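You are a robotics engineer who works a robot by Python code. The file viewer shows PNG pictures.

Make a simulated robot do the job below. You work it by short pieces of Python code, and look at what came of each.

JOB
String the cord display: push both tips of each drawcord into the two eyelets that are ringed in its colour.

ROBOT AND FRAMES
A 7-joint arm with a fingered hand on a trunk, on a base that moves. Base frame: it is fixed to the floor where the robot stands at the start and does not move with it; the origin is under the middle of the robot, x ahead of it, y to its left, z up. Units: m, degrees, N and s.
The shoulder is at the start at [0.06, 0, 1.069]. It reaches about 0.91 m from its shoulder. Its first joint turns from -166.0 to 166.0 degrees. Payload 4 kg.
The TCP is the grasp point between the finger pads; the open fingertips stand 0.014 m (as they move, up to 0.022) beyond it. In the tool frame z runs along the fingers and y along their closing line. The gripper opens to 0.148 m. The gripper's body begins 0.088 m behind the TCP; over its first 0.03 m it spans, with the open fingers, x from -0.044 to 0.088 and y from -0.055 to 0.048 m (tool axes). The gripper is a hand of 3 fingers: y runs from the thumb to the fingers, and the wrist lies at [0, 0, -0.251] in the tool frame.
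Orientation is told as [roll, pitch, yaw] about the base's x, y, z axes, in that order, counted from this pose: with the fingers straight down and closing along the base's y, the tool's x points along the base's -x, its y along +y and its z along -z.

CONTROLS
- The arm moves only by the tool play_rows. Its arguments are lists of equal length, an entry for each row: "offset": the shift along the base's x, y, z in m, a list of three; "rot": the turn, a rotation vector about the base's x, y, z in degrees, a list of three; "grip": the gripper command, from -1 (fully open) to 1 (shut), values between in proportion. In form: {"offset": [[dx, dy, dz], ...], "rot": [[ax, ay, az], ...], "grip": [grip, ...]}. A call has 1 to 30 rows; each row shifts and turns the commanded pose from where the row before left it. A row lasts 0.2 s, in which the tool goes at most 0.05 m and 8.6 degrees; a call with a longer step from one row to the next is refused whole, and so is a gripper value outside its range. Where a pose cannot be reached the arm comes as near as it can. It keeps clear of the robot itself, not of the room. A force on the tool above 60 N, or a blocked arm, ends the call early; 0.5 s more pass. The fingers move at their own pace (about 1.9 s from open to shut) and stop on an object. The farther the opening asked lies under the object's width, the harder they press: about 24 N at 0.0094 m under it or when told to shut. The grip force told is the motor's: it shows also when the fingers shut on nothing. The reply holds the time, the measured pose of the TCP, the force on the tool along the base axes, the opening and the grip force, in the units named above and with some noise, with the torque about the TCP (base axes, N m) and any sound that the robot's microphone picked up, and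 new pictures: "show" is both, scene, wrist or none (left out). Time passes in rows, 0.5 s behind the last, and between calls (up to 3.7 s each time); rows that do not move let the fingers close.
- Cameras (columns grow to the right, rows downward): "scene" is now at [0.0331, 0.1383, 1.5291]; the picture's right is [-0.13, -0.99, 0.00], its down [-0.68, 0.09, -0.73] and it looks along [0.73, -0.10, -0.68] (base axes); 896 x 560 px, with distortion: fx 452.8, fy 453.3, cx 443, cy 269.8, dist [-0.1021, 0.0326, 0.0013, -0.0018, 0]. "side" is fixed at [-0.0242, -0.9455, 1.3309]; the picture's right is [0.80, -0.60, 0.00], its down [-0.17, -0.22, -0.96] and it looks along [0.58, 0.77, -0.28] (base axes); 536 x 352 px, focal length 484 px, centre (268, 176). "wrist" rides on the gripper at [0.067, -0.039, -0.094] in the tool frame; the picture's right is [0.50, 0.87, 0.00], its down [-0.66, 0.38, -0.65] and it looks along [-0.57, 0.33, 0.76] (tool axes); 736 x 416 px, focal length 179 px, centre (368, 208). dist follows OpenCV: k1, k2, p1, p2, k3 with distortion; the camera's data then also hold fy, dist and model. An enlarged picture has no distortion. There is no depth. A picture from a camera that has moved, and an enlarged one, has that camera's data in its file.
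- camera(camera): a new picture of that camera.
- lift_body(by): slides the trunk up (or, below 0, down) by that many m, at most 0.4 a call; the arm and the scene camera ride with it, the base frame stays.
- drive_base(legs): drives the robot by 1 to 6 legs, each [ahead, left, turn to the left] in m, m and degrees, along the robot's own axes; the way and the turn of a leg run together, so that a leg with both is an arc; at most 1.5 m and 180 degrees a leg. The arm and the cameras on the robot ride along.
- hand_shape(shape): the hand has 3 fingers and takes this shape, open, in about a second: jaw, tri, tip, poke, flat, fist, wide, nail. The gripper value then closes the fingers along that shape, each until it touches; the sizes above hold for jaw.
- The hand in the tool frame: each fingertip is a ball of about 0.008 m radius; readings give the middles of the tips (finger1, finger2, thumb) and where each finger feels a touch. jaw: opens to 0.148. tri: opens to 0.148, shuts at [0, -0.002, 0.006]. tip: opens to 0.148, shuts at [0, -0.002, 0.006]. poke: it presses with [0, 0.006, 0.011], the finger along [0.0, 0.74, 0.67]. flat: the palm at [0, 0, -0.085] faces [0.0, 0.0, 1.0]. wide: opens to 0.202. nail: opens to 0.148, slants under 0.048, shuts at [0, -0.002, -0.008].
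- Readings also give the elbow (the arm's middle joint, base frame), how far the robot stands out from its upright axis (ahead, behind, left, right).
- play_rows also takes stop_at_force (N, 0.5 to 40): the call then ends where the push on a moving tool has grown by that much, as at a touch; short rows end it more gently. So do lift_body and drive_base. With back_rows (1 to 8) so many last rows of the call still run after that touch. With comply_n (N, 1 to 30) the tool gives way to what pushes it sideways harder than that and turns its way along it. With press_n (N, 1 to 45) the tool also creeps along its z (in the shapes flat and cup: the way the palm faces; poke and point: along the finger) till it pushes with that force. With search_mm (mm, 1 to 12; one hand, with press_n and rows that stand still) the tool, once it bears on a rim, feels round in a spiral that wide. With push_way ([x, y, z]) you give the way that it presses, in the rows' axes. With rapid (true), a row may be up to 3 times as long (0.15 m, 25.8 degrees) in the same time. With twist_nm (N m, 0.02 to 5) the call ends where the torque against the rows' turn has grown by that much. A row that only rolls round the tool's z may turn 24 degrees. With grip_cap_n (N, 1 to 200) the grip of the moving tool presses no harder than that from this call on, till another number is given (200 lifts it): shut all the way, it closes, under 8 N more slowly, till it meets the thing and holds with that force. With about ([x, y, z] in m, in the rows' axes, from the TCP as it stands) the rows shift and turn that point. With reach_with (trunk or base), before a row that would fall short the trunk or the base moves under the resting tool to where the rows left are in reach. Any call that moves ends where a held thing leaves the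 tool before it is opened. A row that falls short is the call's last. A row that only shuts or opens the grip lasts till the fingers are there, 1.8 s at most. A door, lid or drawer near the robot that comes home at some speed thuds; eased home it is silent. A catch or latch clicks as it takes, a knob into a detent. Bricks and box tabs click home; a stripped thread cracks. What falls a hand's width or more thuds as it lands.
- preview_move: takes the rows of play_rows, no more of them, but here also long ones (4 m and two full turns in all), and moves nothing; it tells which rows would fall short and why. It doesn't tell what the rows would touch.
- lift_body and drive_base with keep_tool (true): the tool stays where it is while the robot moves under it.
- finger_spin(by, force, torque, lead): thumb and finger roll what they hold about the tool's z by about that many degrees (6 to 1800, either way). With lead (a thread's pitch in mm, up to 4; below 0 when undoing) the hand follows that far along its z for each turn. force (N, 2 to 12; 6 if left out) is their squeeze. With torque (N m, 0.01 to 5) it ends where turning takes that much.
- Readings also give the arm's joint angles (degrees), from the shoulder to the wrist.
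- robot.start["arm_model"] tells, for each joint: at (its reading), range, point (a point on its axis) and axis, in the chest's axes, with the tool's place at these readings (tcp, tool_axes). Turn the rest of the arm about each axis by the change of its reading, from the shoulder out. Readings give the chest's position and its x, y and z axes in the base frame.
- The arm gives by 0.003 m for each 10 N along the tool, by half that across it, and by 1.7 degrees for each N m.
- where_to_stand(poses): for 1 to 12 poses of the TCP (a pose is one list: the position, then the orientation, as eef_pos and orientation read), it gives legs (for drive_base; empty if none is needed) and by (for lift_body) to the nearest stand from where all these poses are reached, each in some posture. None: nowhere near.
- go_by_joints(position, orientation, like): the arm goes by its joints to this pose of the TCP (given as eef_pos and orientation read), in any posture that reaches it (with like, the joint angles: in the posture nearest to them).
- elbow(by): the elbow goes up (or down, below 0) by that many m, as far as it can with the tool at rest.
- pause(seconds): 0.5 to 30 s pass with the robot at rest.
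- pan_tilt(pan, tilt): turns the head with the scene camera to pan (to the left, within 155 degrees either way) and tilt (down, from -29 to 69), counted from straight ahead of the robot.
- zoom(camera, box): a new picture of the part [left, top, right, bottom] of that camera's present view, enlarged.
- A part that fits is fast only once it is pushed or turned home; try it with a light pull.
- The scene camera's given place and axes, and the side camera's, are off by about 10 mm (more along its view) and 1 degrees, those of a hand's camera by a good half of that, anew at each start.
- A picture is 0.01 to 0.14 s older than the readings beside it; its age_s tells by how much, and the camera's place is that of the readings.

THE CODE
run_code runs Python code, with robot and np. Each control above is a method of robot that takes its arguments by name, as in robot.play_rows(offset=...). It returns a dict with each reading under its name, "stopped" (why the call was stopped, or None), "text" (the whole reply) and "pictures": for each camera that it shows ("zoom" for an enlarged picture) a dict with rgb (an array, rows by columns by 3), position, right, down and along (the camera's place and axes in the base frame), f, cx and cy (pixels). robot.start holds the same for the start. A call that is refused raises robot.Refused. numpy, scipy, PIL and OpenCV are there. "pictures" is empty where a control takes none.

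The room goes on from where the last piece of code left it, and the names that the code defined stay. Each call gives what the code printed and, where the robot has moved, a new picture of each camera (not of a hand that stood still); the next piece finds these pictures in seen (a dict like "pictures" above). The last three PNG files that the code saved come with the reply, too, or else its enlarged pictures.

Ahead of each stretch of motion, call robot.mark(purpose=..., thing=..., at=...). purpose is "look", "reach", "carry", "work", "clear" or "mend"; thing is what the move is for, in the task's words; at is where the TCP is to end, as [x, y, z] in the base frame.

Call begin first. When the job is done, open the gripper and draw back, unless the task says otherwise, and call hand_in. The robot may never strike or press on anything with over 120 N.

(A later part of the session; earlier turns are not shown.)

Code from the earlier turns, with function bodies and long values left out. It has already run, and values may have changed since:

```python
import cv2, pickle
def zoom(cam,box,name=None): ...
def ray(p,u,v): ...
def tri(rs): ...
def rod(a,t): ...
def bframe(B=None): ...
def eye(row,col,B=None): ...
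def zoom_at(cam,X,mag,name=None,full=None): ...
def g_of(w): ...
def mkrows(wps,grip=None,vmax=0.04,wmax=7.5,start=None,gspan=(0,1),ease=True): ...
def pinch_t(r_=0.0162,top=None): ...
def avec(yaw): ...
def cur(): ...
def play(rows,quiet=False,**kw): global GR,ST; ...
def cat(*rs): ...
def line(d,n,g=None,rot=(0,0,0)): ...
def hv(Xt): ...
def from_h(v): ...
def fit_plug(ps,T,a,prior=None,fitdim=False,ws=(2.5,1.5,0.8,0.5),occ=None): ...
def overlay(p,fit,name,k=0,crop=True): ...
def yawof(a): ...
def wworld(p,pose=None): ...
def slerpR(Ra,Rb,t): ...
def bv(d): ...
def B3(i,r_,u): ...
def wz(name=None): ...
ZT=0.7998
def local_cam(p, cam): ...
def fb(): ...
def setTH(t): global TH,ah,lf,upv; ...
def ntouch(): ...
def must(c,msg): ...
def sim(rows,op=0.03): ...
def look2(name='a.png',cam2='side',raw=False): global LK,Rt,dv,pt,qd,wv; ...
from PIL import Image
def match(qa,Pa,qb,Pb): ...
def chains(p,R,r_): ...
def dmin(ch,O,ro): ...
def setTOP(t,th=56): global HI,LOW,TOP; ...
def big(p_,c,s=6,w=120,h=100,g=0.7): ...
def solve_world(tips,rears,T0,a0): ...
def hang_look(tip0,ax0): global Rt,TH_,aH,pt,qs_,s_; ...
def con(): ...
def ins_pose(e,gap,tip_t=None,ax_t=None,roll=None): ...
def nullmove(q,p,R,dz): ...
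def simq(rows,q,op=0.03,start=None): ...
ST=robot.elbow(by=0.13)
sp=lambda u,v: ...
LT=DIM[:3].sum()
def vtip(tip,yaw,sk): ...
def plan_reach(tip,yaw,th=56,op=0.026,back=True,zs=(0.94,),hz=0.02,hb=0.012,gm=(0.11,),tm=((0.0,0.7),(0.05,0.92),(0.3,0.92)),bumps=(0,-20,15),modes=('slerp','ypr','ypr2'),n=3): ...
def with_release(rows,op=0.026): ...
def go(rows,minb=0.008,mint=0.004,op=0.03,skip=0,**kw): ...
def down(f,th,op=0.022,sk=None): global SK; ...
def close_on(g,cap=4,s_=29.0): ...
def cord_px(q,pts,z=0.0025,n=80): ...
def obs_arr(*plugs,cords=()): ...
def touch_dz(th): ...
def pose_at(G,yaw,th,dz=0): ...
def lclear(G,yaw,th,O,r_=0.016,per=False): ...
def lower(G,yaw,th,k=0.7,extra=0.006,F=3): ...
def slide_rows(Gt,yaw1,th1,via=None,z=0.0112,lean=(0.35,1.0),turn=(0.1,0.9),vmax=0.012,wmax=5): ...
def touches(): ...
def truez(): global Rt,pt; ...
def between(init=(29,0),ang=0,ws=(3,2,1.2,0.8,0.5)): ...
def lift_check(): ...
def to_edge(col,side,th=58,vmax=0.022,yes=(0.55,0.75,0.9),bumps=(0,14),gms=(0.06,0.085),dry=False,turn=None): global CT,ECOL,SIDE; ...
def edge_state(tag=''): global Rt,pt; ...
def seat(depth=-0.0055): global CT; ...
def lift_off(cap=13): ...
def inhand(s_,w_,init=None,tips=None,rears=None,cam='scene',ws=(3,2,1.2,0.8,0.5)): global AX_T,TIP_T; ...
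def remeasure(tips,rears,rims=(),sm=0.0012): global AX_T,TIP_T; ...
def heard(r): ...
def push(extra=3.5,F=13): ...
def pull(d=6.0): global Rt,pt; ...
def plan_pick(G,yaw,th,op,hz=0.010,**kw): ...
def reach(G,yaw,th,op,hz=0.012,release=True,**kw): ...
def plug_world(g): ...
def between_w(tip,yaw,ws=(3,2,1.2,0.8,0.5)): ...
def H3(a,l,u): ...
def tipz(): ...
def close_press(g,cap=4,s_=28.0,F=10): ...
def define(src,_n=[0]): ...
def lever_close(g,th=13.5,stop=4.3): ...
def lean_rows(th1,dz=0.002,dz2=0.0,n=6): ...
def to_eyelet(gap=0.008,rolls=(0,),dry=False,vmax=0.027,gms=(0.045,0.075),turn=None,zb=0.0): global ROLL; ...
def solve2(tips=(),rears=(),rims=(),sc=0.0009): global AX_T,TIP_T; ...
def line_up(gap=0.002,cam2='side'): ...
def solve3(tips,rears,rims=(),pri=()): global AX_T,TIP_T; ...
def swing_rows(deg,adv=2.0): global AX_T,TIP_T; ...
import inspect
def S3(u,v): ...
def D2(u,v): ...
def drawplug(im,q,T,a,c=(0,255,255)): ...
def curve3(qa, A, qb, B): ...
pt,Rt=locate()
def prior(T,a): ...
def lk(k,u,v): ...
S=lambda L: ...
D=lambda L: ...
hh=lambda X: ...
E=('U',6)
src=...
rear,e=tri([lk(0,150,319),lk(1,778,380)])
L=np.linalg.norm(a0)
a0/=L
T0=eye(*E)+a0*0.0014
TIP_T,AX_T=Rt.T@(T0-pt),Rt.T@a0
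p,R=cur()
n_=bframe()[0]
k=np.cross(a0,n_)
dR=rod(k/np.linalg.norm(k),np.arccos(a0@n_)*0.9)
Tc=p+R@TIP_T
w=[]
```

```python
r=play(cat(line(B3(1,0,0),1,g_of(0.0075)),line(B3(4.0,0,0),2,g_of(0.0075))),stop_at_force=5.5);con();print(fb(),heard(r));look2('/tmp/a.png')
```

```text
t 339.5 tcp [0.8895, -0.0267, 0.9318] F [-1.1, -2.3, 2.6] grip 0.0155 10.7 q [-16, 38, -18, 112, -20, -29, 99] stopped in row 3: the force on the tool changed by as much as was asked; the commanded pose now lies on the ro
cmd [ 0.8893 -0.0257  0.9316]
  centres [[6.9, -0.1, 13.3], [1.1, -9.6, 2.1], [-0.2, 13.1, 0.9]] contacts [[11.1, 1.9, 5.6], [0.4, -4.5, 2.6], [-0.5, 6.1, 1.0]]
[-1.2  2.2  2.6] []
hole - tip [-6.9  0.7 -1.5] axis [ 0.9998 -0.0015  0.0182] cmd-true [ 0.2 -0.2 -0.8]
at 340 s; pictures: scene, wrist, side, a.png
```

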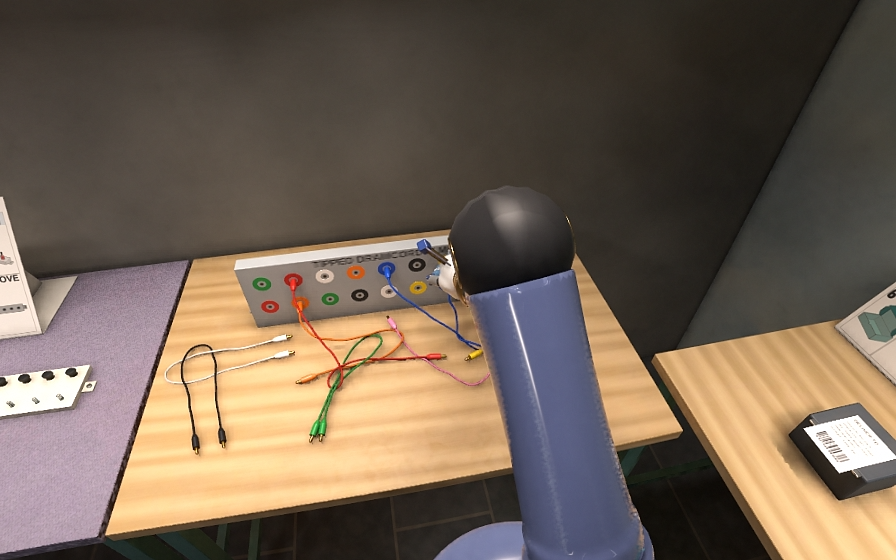

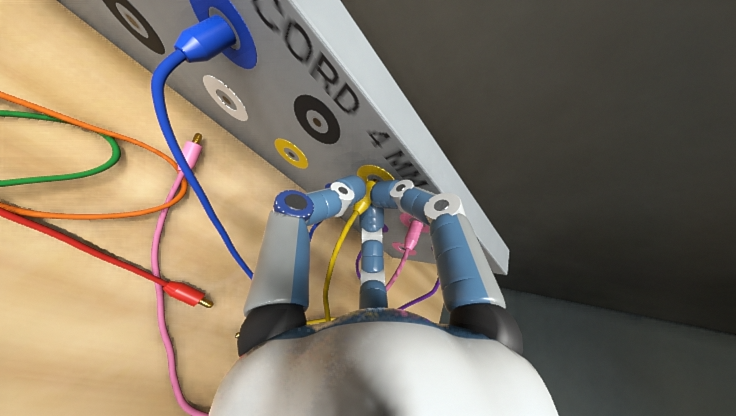

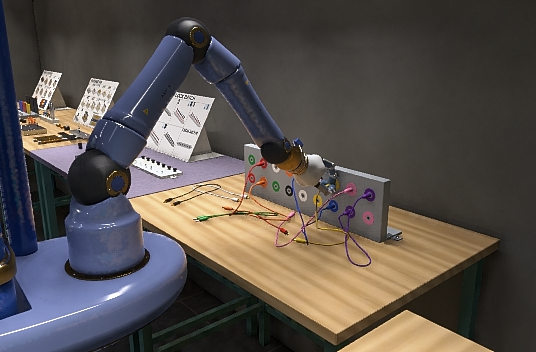

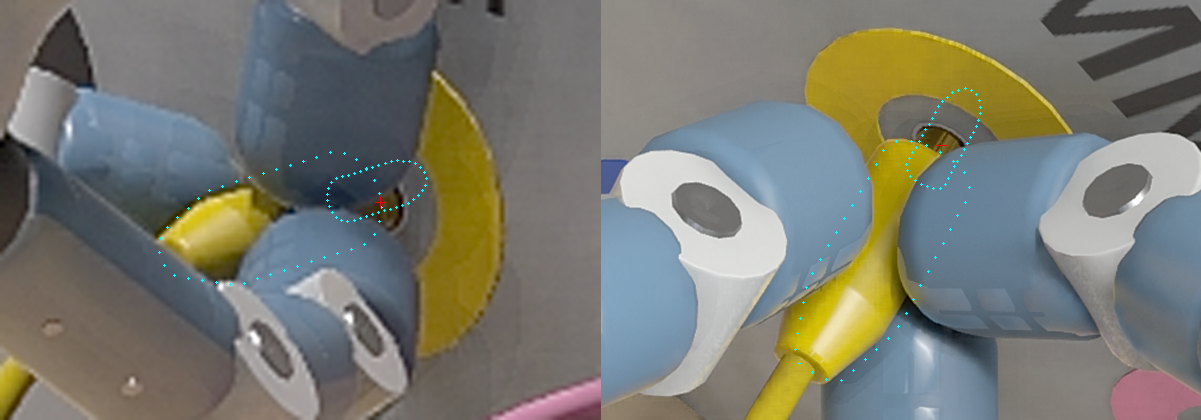

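```python
define('''
def recentre(depth,s=28.0,off=23,op=0.021,cam2='side',sag=0.05):
    global TIP_T,AX_T
    n,rv,u=bframe();a=n+sag*u;a/=np.linalg.norm(a);T=eye(*E)+a*depth/1000
    p,R=cur();z=Rt[:,2];ang=np.degrees(np.arccos(z@a));k=np.cross(z,a);k/=np.linalg.norm(k);sw=max(0,ang-off);dR=rod(k,np.radians(sw))
    R2=dR@Rt;c=np.array([0,0,0.006]);p2=T-a*s/1000-R2@c;ld=max(0,(p-pt)@n);G0=p+R@c-n*ld*0.6;G1=p+(p2-pt)+dR@R@c-n*ld;N=max(2,int(np.ceil(sw/7)));w=[(G0-R@c,R)]
    for t in np.linspace(0,1,N+1)[1:]:
        Rw=slerpR(R,dR@R,t);w.append((G0+(G1-G0)*t-Rw@c,Rw))
    P=[(p,R)]+w;rows=dict(offset=[(P[i+1][0]-P[i][0]).tolist() for i in range(N+1)],rot=[Rot.from_matrix(P[i+1][1]@P[i][1].T).as_rotvec(degrees=True).tolist() for i in range(N+1)],grip=[g_of(0.018 if ang>38 else op)]+[g_of(op)]*N)
    robot.mark(purpose='work',thing=COL+' drawcord tip, gripped deeper for the push into its eyelet',at=p2.tolist())
    go(rows,minb=-0.012,op=op);TIP_T,AX_T=R2.T@(T-p2),R2.T@a;look2('/tmp/a.png',cam2);print('  centre',bv(pt+Rt@c-eye(*E)))
''')
define('''
def clamp(rear=None,cap=14,cam2='side'):
    # close on the sleeve that stands in the eyelet; rear: clicks on its rear end in the look2 picture
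    global TIP_T,AX_T
    c=pt+Rt@np.array([0,0,0.006]);T,a=pt+Rt@TIP_T,Rt@AX_T;d=np.zeros(3)
    if rear:
        X,e=tri([lk(*r_) for r_ in rear]);a=eye(*E)-X;L=np.linalg.norm(a);a/=L;T=X+a*LT;print('  depth %.1f'%((LT-L)*1000),'axis',bv(a)/1000,'e %.1f'%(e[0]*1000));d=T-a*0.028-c;print('  shift',bv(d))
        if np.linalg.norm(d)<0.001:d*=0
    play(cat(line(d,1,g_of(0.0155)),line([0,0,0],1,g_of(0.010)),line([0,0,0],1,1.0)),grip_cap_n=cap);TIP_T,AX_T=Rt.T@(T-pt-d),Rt.T@a;con();print('  force',fb());look2('/tmp/a.png',cam2);must(ntouch()==3,'not held')
''')
recentre(6.5)
```

```text
rows 3 clear board -0.003 table 0.095 ik True min|q6| 29 end [-21, 44, -22, 117, -7, -50, 92]
t 341.0 tcp [0.8828, -0.0264, 0.9246] F [1.3, -1.4, 1.6] grip 0.019 0.1 q [-20, 44, -21, 117, -8, -50, 92]
hole - tip [-6.7 -0.5  0.2] axis [ 0.9988 -0.0032  0.048 ] cmd-true [-0.2 -0.9 -0.4]
  centre [-21.3   0.6  -1.5]
at 341 s; pictures: scene, wrist, side, a.png
```

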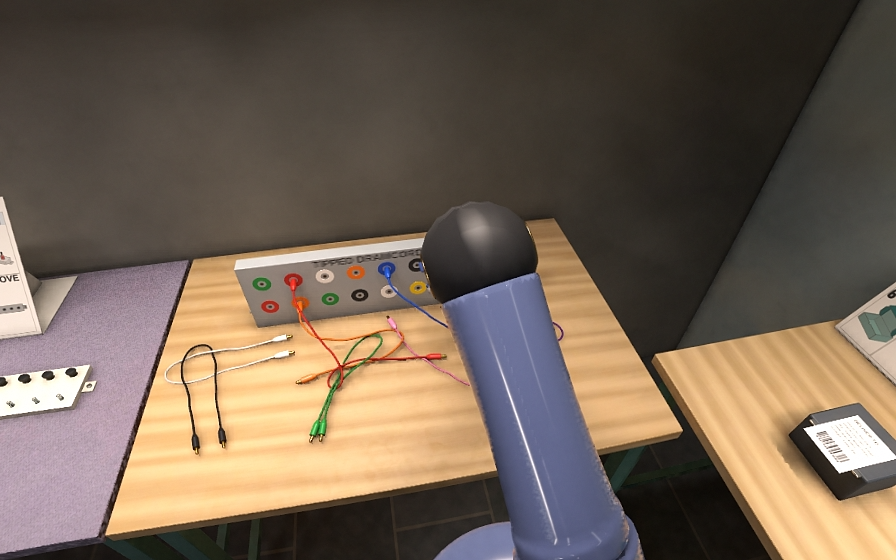

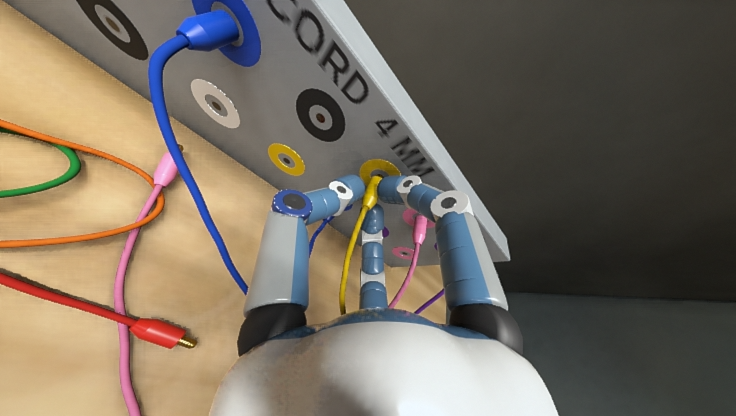

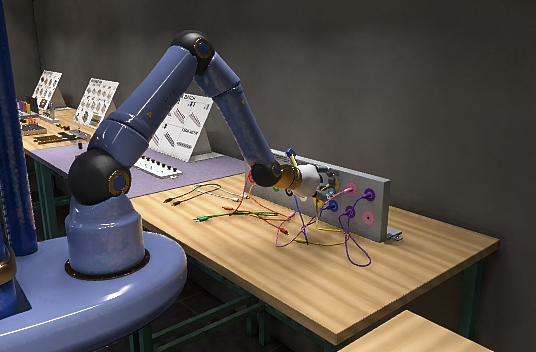

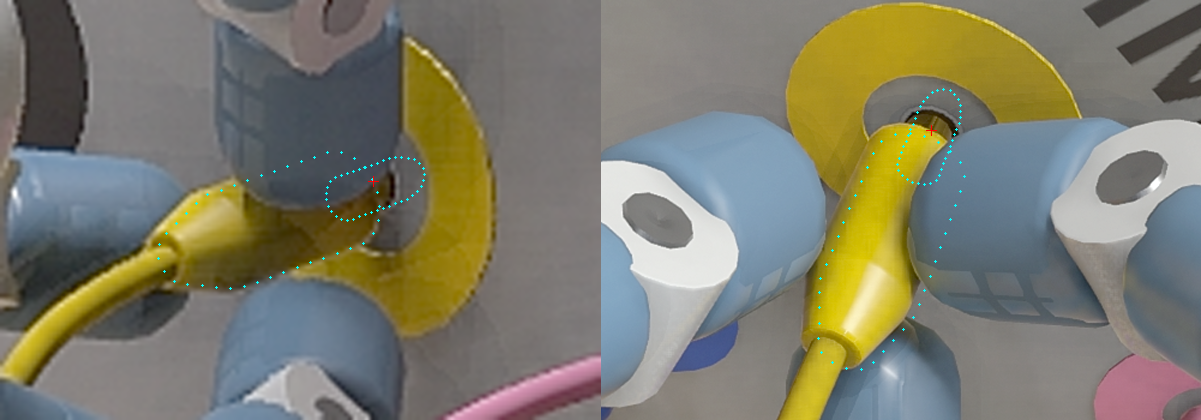

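```python
clamp([(0,163,258),(1,831,348)]);Image.open('/tmp/a.png').save('/tmp/b.png')
src=inspect.getsource(home).replace("B3(L,0,0.8)","B3(L,0,0.3)").replace("extra=3.6","extra=4.6");define(src);home()
```

```text
depth 6.0 axis [0.9971 0.0315 0.0693] e 0.0
  shift [-0.6 -1.3 -0. ]
t 342.0 tcp [0.883, -0.0248, 0.925] F [1.2, -1.2, 2.9] grip 0.0164 14.2 q [-20, 44, -21, 117, -7, -50, 92]
  centres [[12.5, -0.6, 17.1], [-0.8, -8.5, 3.8], [-0.1, 10.9, 2.4]] contacts [[12.0, 1.3, 12.1], [1.3, -4.7, 5.4], [0.8, 5.9, 5.0]]
  force [1.6 1.5 1.4]
hole - tip [-6.  -0.6 -0.3] axis [0.9968 0.0365 0.0715] cmd-true [-0.2 -1.1 -0.3]
t 343.9 tcp [0.8884, -0.0254, 0.926] F [-4.3, -2.3, 3.0] grip 0.0164 14.2 q [-20, 44, -21, 116, -7, -49, 92] heard: snap stopped in row 5: the force on the tool changed by as much as was asked; the commanded pose now lies on the ro
cmd [ 0.8909 -0.0238  0.9237]
  centres [[10.8, -0.0, 16.9], [-0.8, -8.5, 3.8], [-0.1, 10.9, 2.4]] contacts [[12.3, 0.8, 10.6], [0.8, -3.7, 4.9], [0.1, 7.5, 5.3]]
  force [-4.4  2.   3. ] ['heard: snap']
hole - tip [-12.4  -1.   -1.5] axis [0.9968 0.0364 0.0716] cmd-true [ 1.2 -1.1 -1.9]
t 344.5 tcp [0.8883, -0.0248, 0.9247] F [5.4, -3.0, 3.4] grip 0.016 14.0 q [-20, 44, -21, 116, -7, -49, 91]
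  pull 5.2 N, hole-tip [-11.   -0.4  -1. ]
8 done
at 345 s; pictures: scene, wrist, side, b.png, a.png
```

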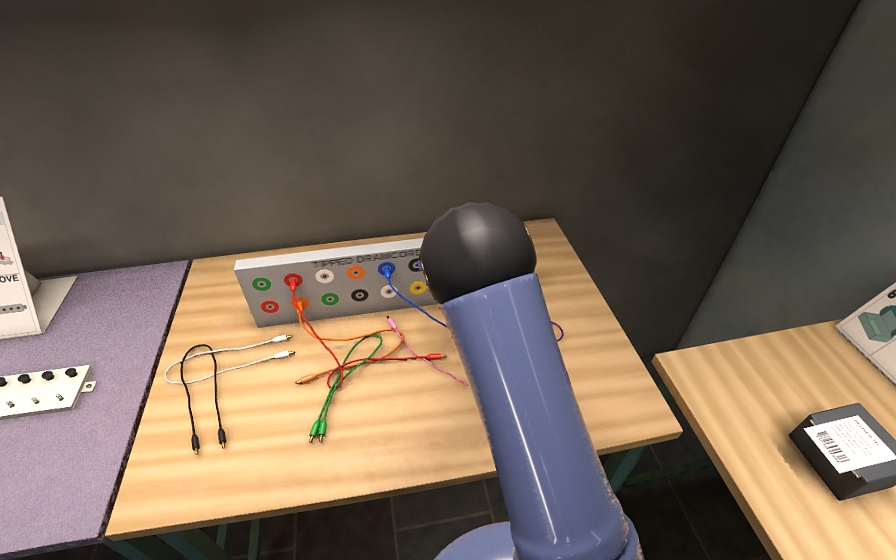

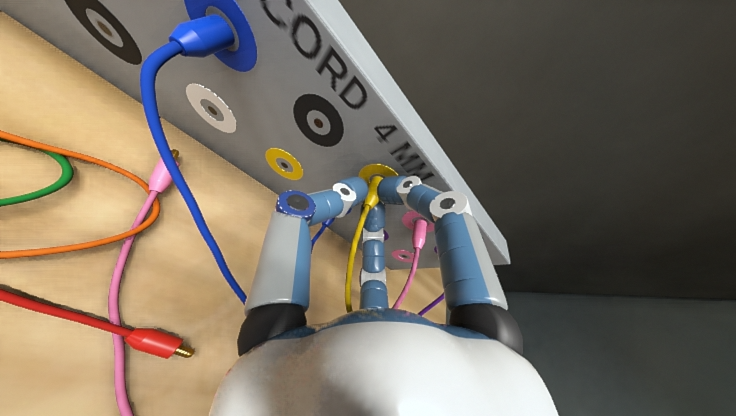

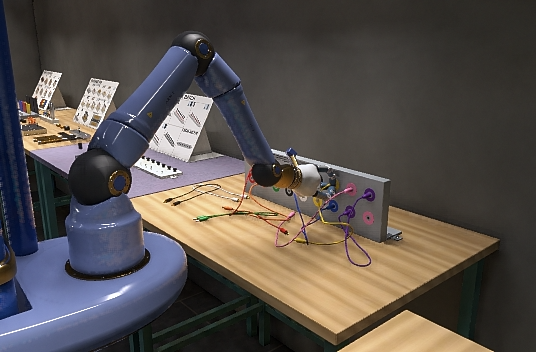

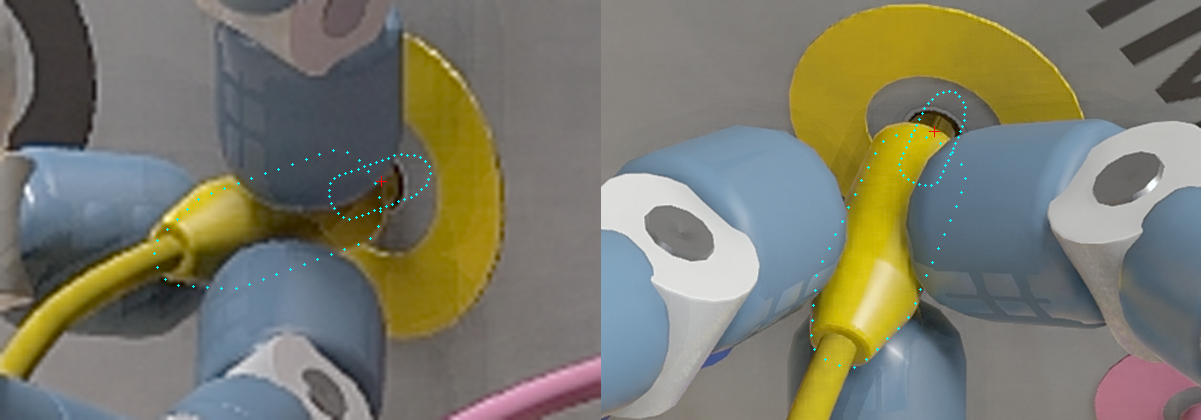

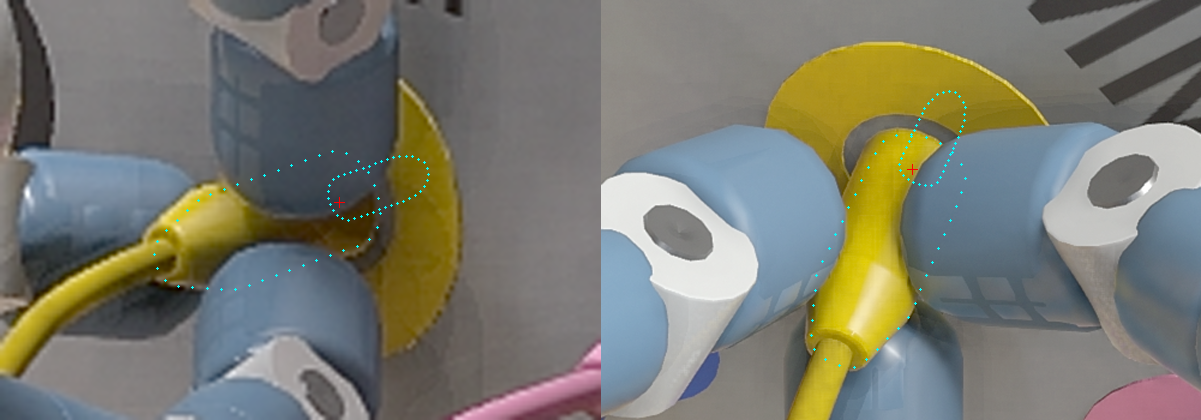

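```python
d_=zoom('side',[268,190,388,268]);qd=local_cam(d_,'side');Image.fromarray(d_['rgb']).resize((1340,880),Image.BICUBIC).save('/tmp/b.png')
```

```text
at 345 s; pictures: b.png
```

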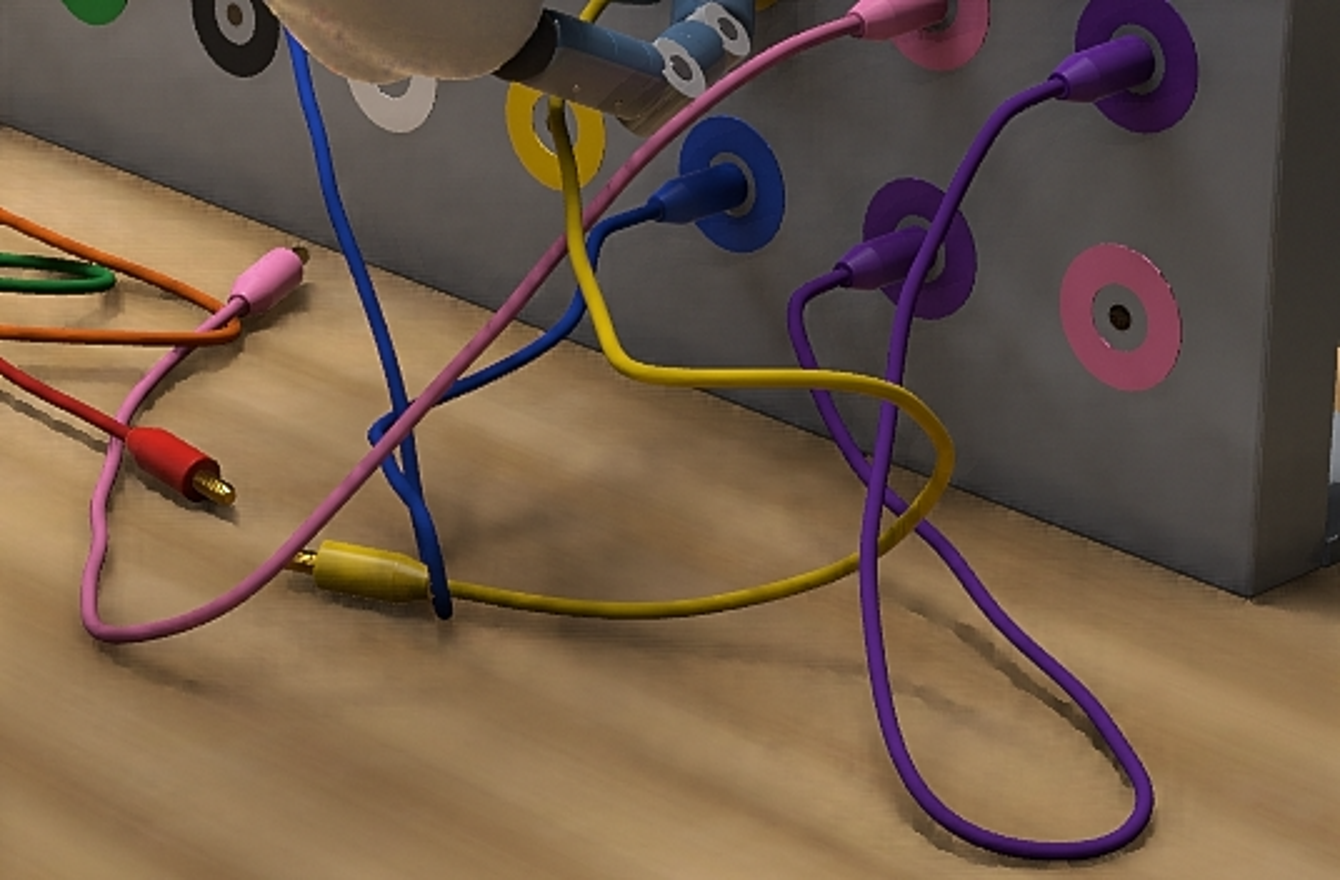

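```python
setTH(42)
W_=[wp(0.815,-0.035,0.945,15,56),wp(0.765,-0.085,0.925,50,48),wp(0.742,-0.125,0.885,85,44),wp(0.755,-0.112,0.845,100,42),wp(0.768,-0.095,ZT+0.032,104,42)]
kw_=dict(op0=0.024,op=0.012,back=(-25,0,8),first=(-1.5,0,0,0.0135));rows=leave(W_,dry=True,**kw_)
leave(W_,minb=0.002,**kw_);E=('L',5)
w_=wz('/tmp/a.png');d_=zoom_at('side',pt+Rt@pinch_t()+H3(10,0,-10),6,'/tmp/b.png');s_=zoom_at('scene',pt+Rt@pinch_t(),6,'/tmp/c.png')
```

```text
rows 18 board 0.003 table 0.021 ik True q6 36 margin 21 step 15 [   9.   63.  -19.   67. -130.  -86.   95.]
  rows 18 clear board 0.003 table 0.021 ik True min|q6| 36 end [9, 63, -19, 67, -130, -86, 95]
t 348.6 tcp [0.7665, -0.0925, 0.8417] F [1.3, 0.6, 1.0] grip 0.0143 5.2 q [8, 63, -20, 67, -130, -86, 95]
  pose fix [ 1.1 -1.1  1.4 -1.1  2.2  1.6] max res 4.1
  true z of tips [48.3, 37.0, 37.1] contacts [] cmd-true [ 0.4  1.8 -2.4]
at 350 s; pictures: scene, wrist, side, a.png, b.png, c.png
```

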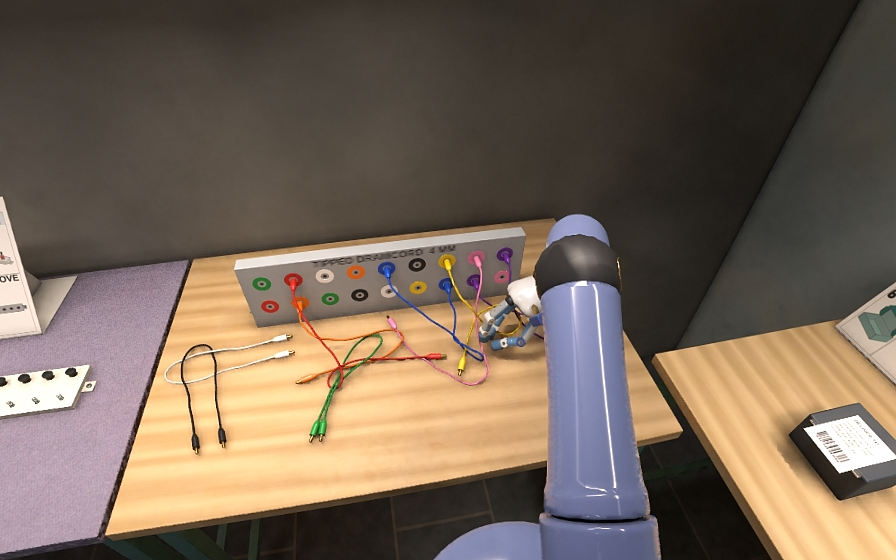

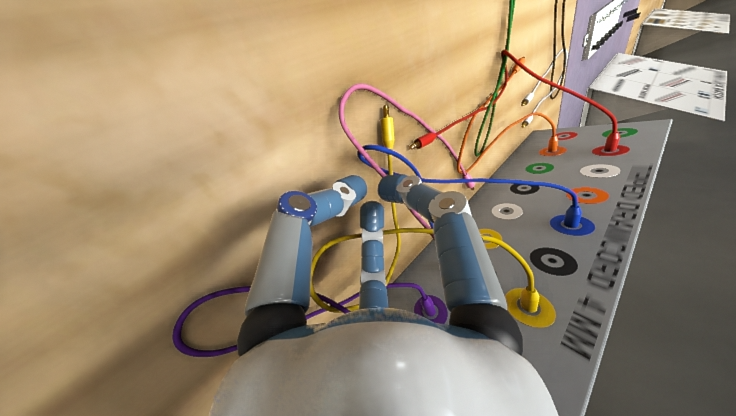

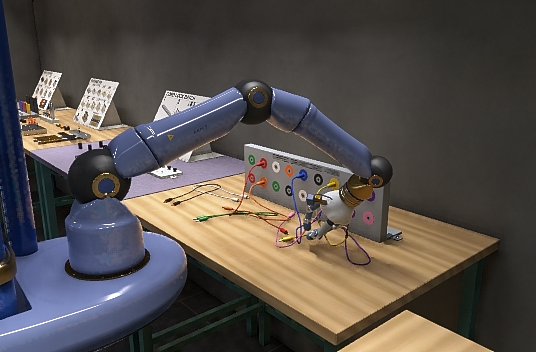

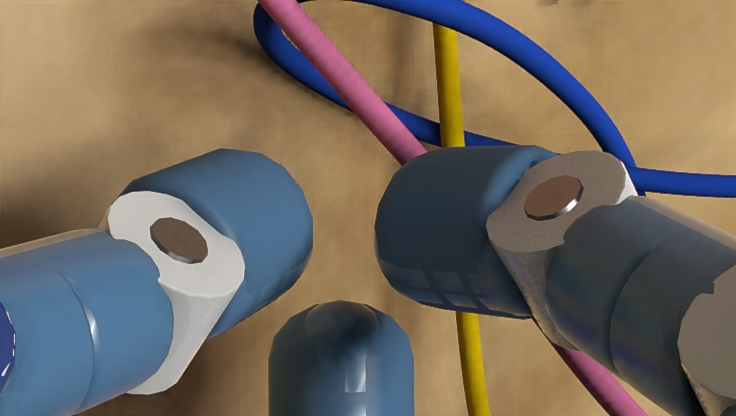

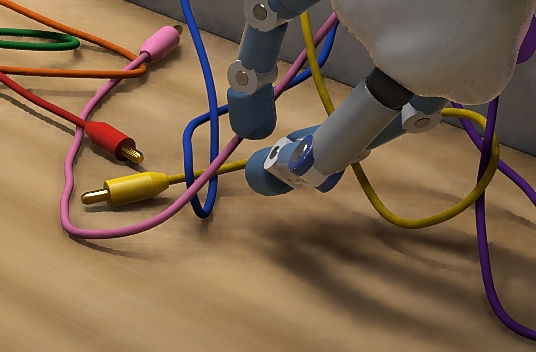

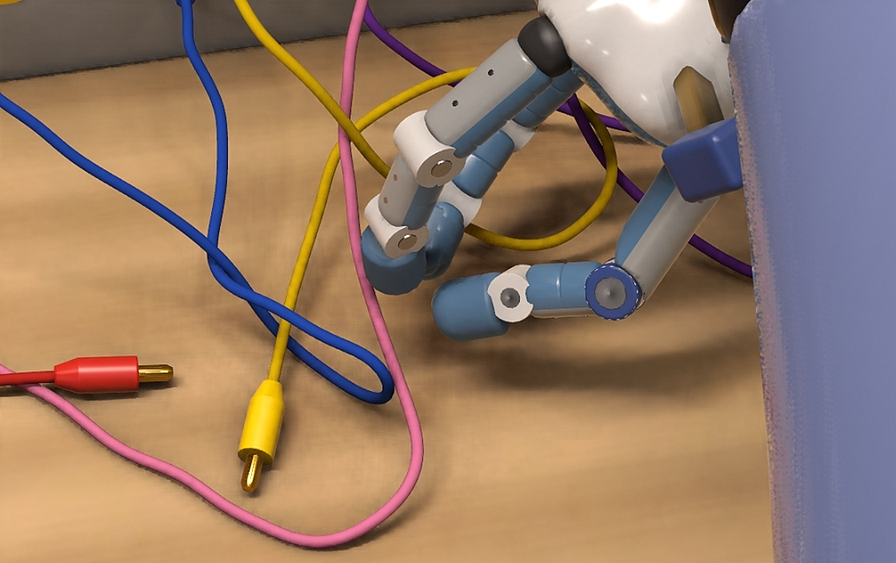

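```python
qs=local_cam(s_,'scene');qd=local_cam(d_,'side')
tA,e=tri([ray(qs,250,488),ray(qd,83,199)]);rA,e2=tri([ray(qs,273,384),ray(qd,168,180)]);print(tA,rA,e,e2,yawof(tA-rA),np.linalg.norm(tA-rA))
yY=yawof(tA-rA);G=tA-0.029*avec(yY)
W_=[wp(0.755,-0.105,0.865,108,38),wp(0.735,-0.075,0.885,128,25),wp(G[0]-0.003,G[1],0.862,yY-12,15),wp(G[0],G[1],ZT+0.036,yY-5,13.5)]
rows=mkrows(W_,grip=g_of(0.019),vmax=0.03,wmax=8);o,Q=sim(rows,0.019);print(o[:,:2].min(0),o[:,2].all(),Q[-1].round())
robot.mark(purpose='mend',thing='yellow drawcord tip',at=W_[-1][0].tolist());go(rows,op=0.019,grip_cap_n=4);setTH(13.5);truez()
w_=wz('/tmp/a.png');d_=zoom_at('side',tA,6,'/tmp/b.png')
```

```text
[ 0.7127 -0.0233  0.8051] [ 0.7503 -0.0367  0.8088] [np.float64(0.00015274578167688539), np.float64(0.00015274578167680857)] [np.float64(0.00016806714690539195), np.float64(0.00016806714690524902)] 160.29900893652493 0.04010084739227726
[0.0554 0.0257] True [ -16.   49.  -23.   84. -155.  -64.   70.]
  rows 10 clear board 0.055 table 0.026 ik True min|q6| 64 end [-16, 49, -23, 84, -155, -64, 70]
t 352.4 tcp [0.731, -0.0317, 0.844] F [-0.4, 0.0, 0.5] grip 0.0198 0.0 q [-23, 52, -34, 85, -146, -67, 64]
  only 2 eyelets
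  true z of tips [43.4, 35.4, 36.1] contacts [] cmd-true [ 3.   2.1 -0.4]
at 352 s; pictures: scene, wrist, side, a.png, b.png
```

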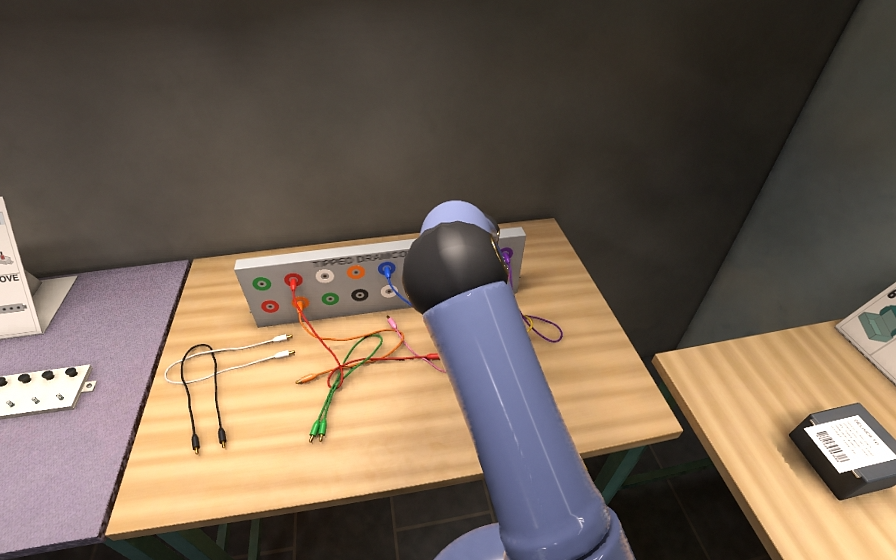

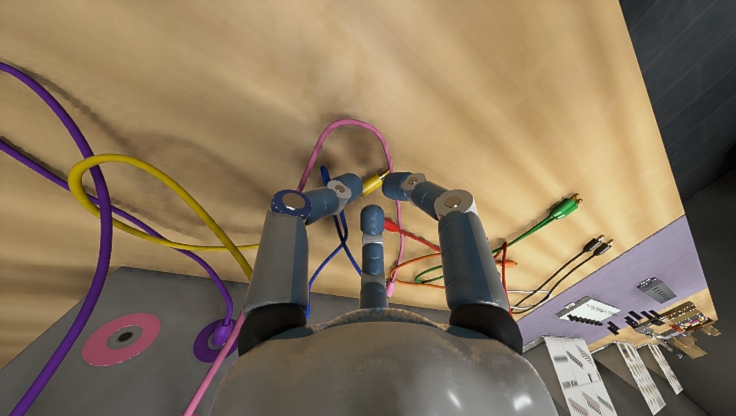

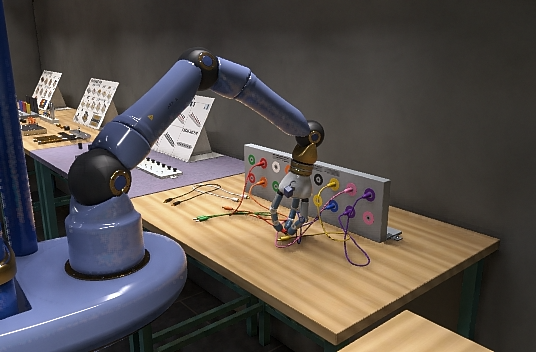

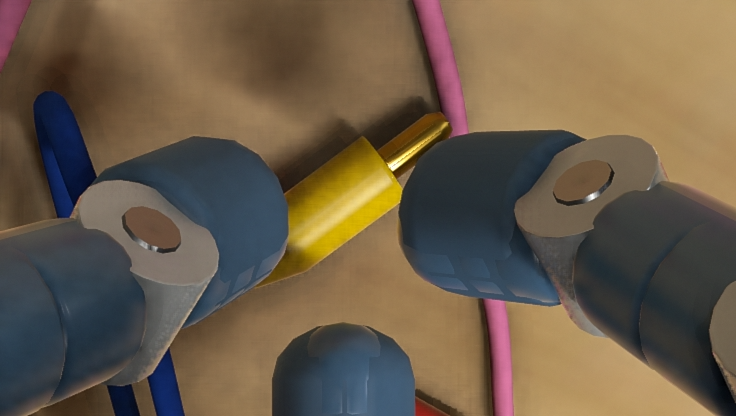

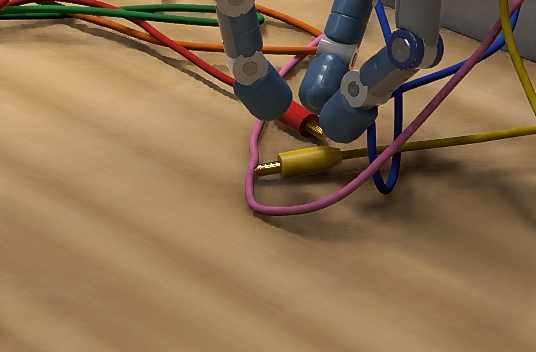

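```python
qd=local_cam(d_,'side');qw=wworld(w_,(pt,Rt))
tA,e=tri([ray(qw,447,122),ray(qd,255,172)]);print(tA,e,(tA[2]-ZT)*1000);fr,e=tri([ray(qw,381,165),ray(qd,281,167)]);print(fr,e,(fr[2]-ZT)*1000)
g=fit_below(tA,155);print(pt+Rt@g['T'],yawof(Rt@g['a']))
f=fit_plug([qd,qw],tA,(tA-fr)+np.array([0,0,-0.0005]),ws=(2,1.2,0.8,0.5));print(f['T'],f['a'],yawof(f['a']),hv(Rt.T@(f['T']-pt)),hv(Rt.T@(f['T']-0.029*f['a']-pt)),f['n'],f['inl'])
Image.fromarray(np.hstack([cv2.resize(overlay(q,f,None,k),(600,480)) for k,q in enumerate((qd,qw))])).save('/tmp/b.png')
```

```text
[ 0.7112 -0.0157  0.8043] [np.float64(0.00010973915317044115), np.float64(0.00010973915317033094)] 4.539599673970773
[ 0.7219 -0.0213  0.8058] [np.float64(0.00011780501536737305), np.float64(0.00011780501536757459)] 6.040236944889976
tip [ 32.   -6.3 -30.9] at 27 [  5.1  -8.4 -30.9] yaw 4.4 pitch 0.0 111 102 
[ 0.7106 -0.0162  0.8053] 159.67957954023706
[ 0.7107 -0.0161  0.8049] [-0.9175  0.3874 -0.0906] 157.10912733699547 [ 32.   -6.5 -31.2] [  3.1  -7.4 -28.7] 227 146
at 352 s; pictures: a.png, b.png
```

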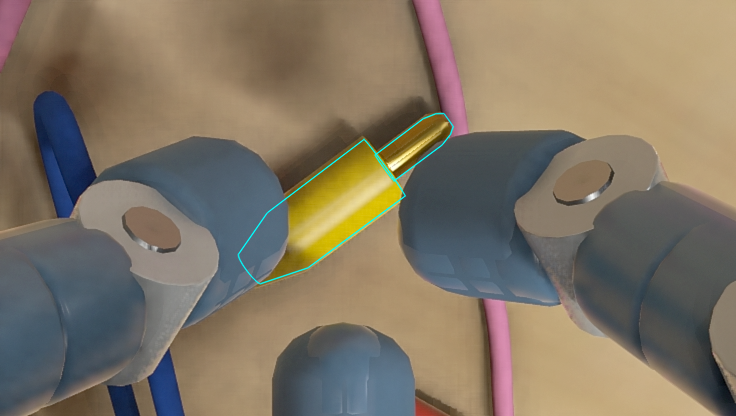

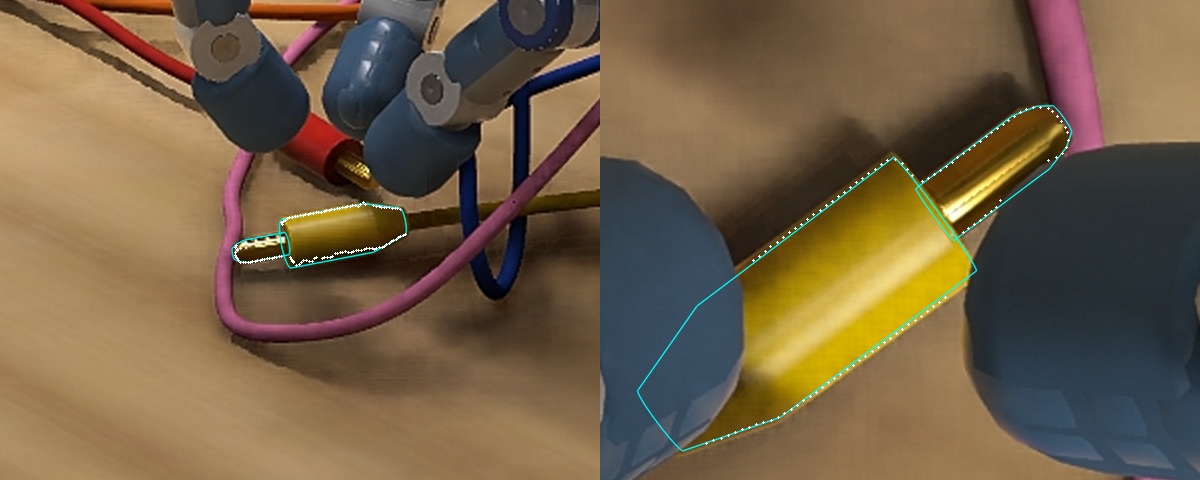

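```python
g=dict(T=Rt.T@(f['T']-pt),a=Rt.T@f['a']);robot.mark(purpose='reach',thing='yellow drawcord tip',at=(f['T']-0.022*f['a']+[0,0,0.01]).tolist());lever_close(g)
d_=zoom_at('side',tA,6,'/tmp/b.png')
```

```text
shift [  0.5   7.9 -20.5] turn 1.8 height 36.0
t 354.7 tcp [0.7327, -0.0226, 0.8177] F [-2.0, -0.6, 6.0] grip 0.018 3.9 q [-22, 55, -32, 84, -145, -65, 63]
  centres [[24.8, -0.1, 6.0], [0.1, -12.4, 2.0], [0.3, 11.9, 0.8]] contacts [[23.0, 1.2, -1.2], [0.1, -5.2, 2.0], [1.7, 6.3, 1.0]]
  only 0 eyelets
  true z of tips [15.5, 11.4, 10.2] contacts [8.3, 11.4, 10.4] cmd-true [ 1.1 -0.3 -2.7]
at 355 s; pictures: scene, wrist, side, a.png, b.png
```

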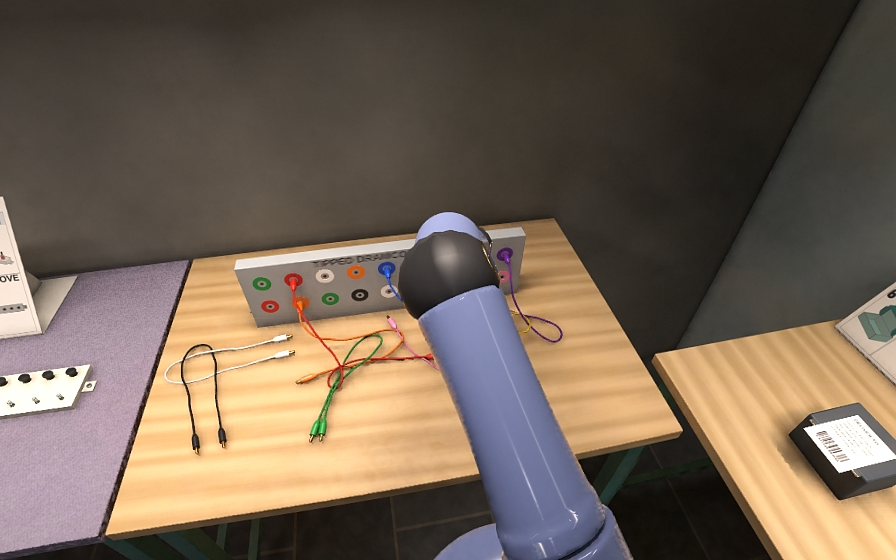

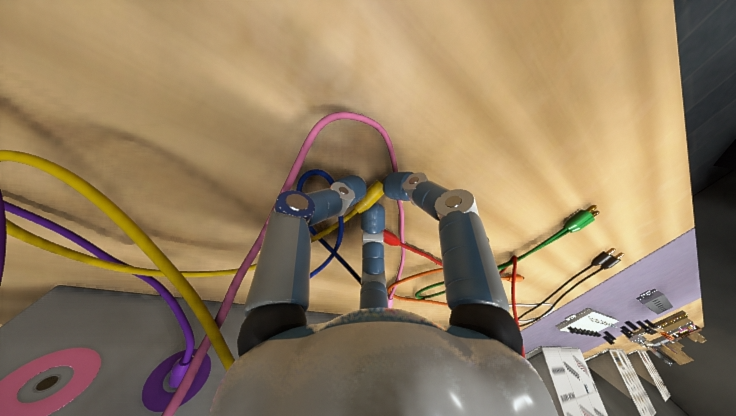

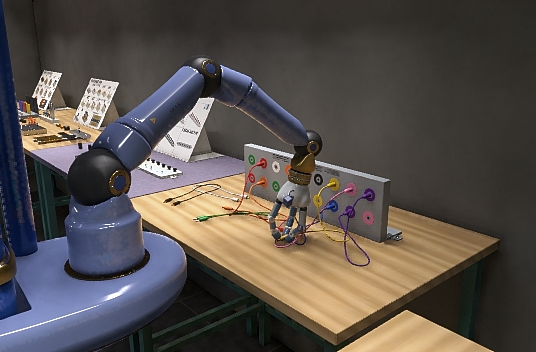

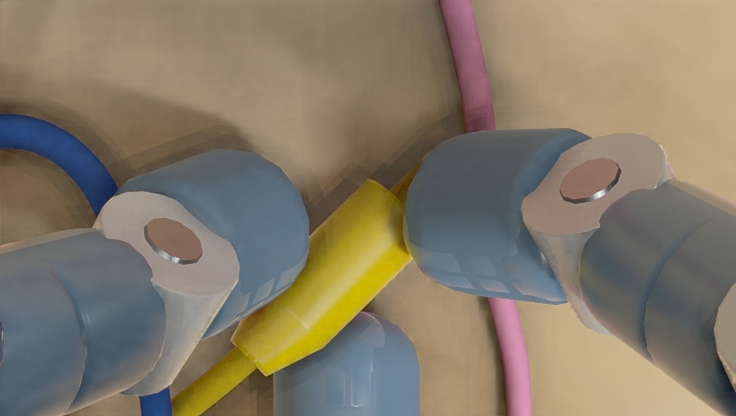

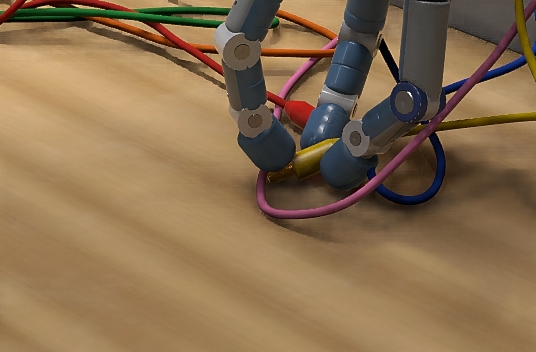

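```python
lean_up(36,dyaw=-14,n=4);setTH(50);TIP_T=pinch_t()+from_h([29.0,0,1.0])/1000;AX_T=from_h([1,0,0.0]);AX_T/=np.linalg.norm(AX_T)
W_=[wp(0.735,-0.024,0.835,125,42),wp(0.738,-0.01,0.87,95,46),wp(0.755,0.018,0.897,55,50),wp(0.80,0.035,0.90,18,52),wp(0.848,0.037,0.882,5,52)]
for rl in (0,-15):rows=carry_by(W_,roll=rl,dry=True)
```

```text
rows 5 clear board 0.034 table -0.002 ik True min|q6| 70 end [-8, 69, -27, 58, -139, -94, 76]
t 356.3 tcp [0.7374, -0.0221, 0.8197] F [-0.2, 0.6, 0.2] grip 0.0154 3.4 q [-9, 68, -28, 59, -139, -93, 76]
  centres [[15.8, 0.2, 13.4], [-0.0, -13.6, 1.6], [-0.1, 11.9, 0.8]] contacts [[14.8, -0.4, 6.3], [-0.1, -6.5, 0.8], [1.7, 5.6, 0.7]]
  true z of tips [23.5, 11.8, 11.1] contacts [16.4, 11.0, 10.9] cmd-true [0.3 1.6 0.2]
  rows 21 board 0.016 table 0.007 ik True q6 21 margin 21 step 12 [-35.  46. -29. 110. -14. -21.  95.]
  tip gap [192 192 191 187 183 178 173 167 161 154 147 139 131 122 112 101  87  69  41  19  12]
  rows 22 board 0.016 table 0.007 ik True q6 26 margin 20 step 12 [-18.  43. -15. 111. -27. -28. 107.]
  tip gap [192 192 191 187 183 178 173 167 161 154 147 139 131 122 112 100  87  67  39  22  13  12]
at 356 s; pictures: scene, wrist, side, a.png
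```

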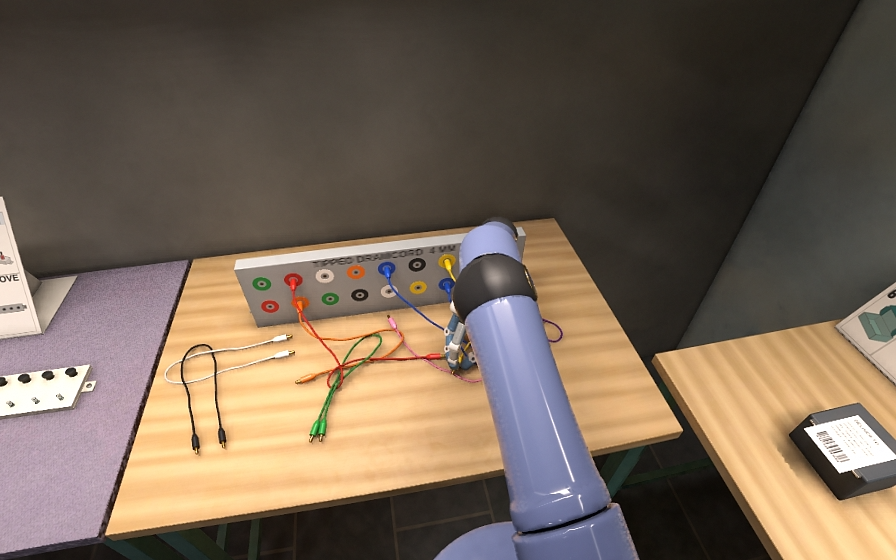

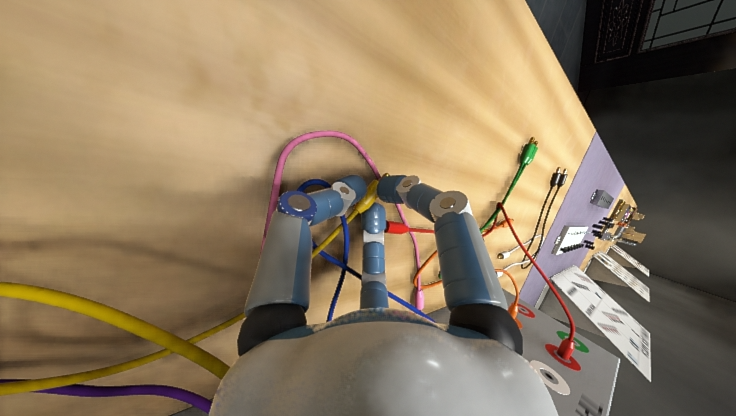

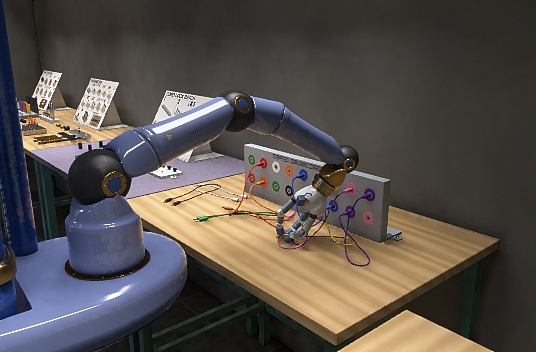

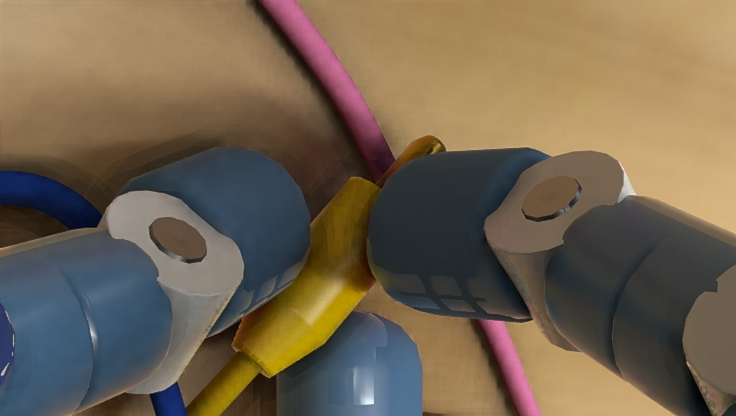

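```python
src=inspect.getsource(carry_by).replace("cam2='side',**kw","cam2='side',firm=None,**kw").replace("    if dry:","    if firm:rows['grip']=rows['grip'][:firm[0]]+[g_of(firm[1])]*(len(rows['grip'])-firm[0])\n    if dry:");define(src)
TIP_T=pinch_t()+from_h([29.0,0,0.0])/1000;AX_T=from_h([1,0,-0.035]);AX_T/=np.linalg.norm(AX_T)
carry_by(W_,roll=0,firm=(5,0.007),grip_cap_n=8);must(ntouch()>=2,'lost')
```

```text
rows 21 clear board 0.017 table 0.007 ik True min|q6| 25 end [-36, 47, -30, 111, -11, -25, 94]
t 361.2 tcp [0.8638, 0.0358, 0.8707] F [-0.2, 0.1, -0.4] grip 0.0117 5.7 q [-36, 46, -30, 111, -12, -24, 94]
  centres [[10.4, 0.6, 15.4], [1.8, -11.5, 2.9], [0.8, 11.6, 1.1]] contacts [[15.9, -1.8, 7.7], [1.0, -6.2, 2.7], [1.5, 6.0, 0.9]]
hole - tip [13.8  1.6 -2.8] axis [ 1.     -0.0035 -0.0057] cmd-true [ 1.8  1.5 -3. ]
at 361 s; pictures: scene, wrist, side, a.png
```

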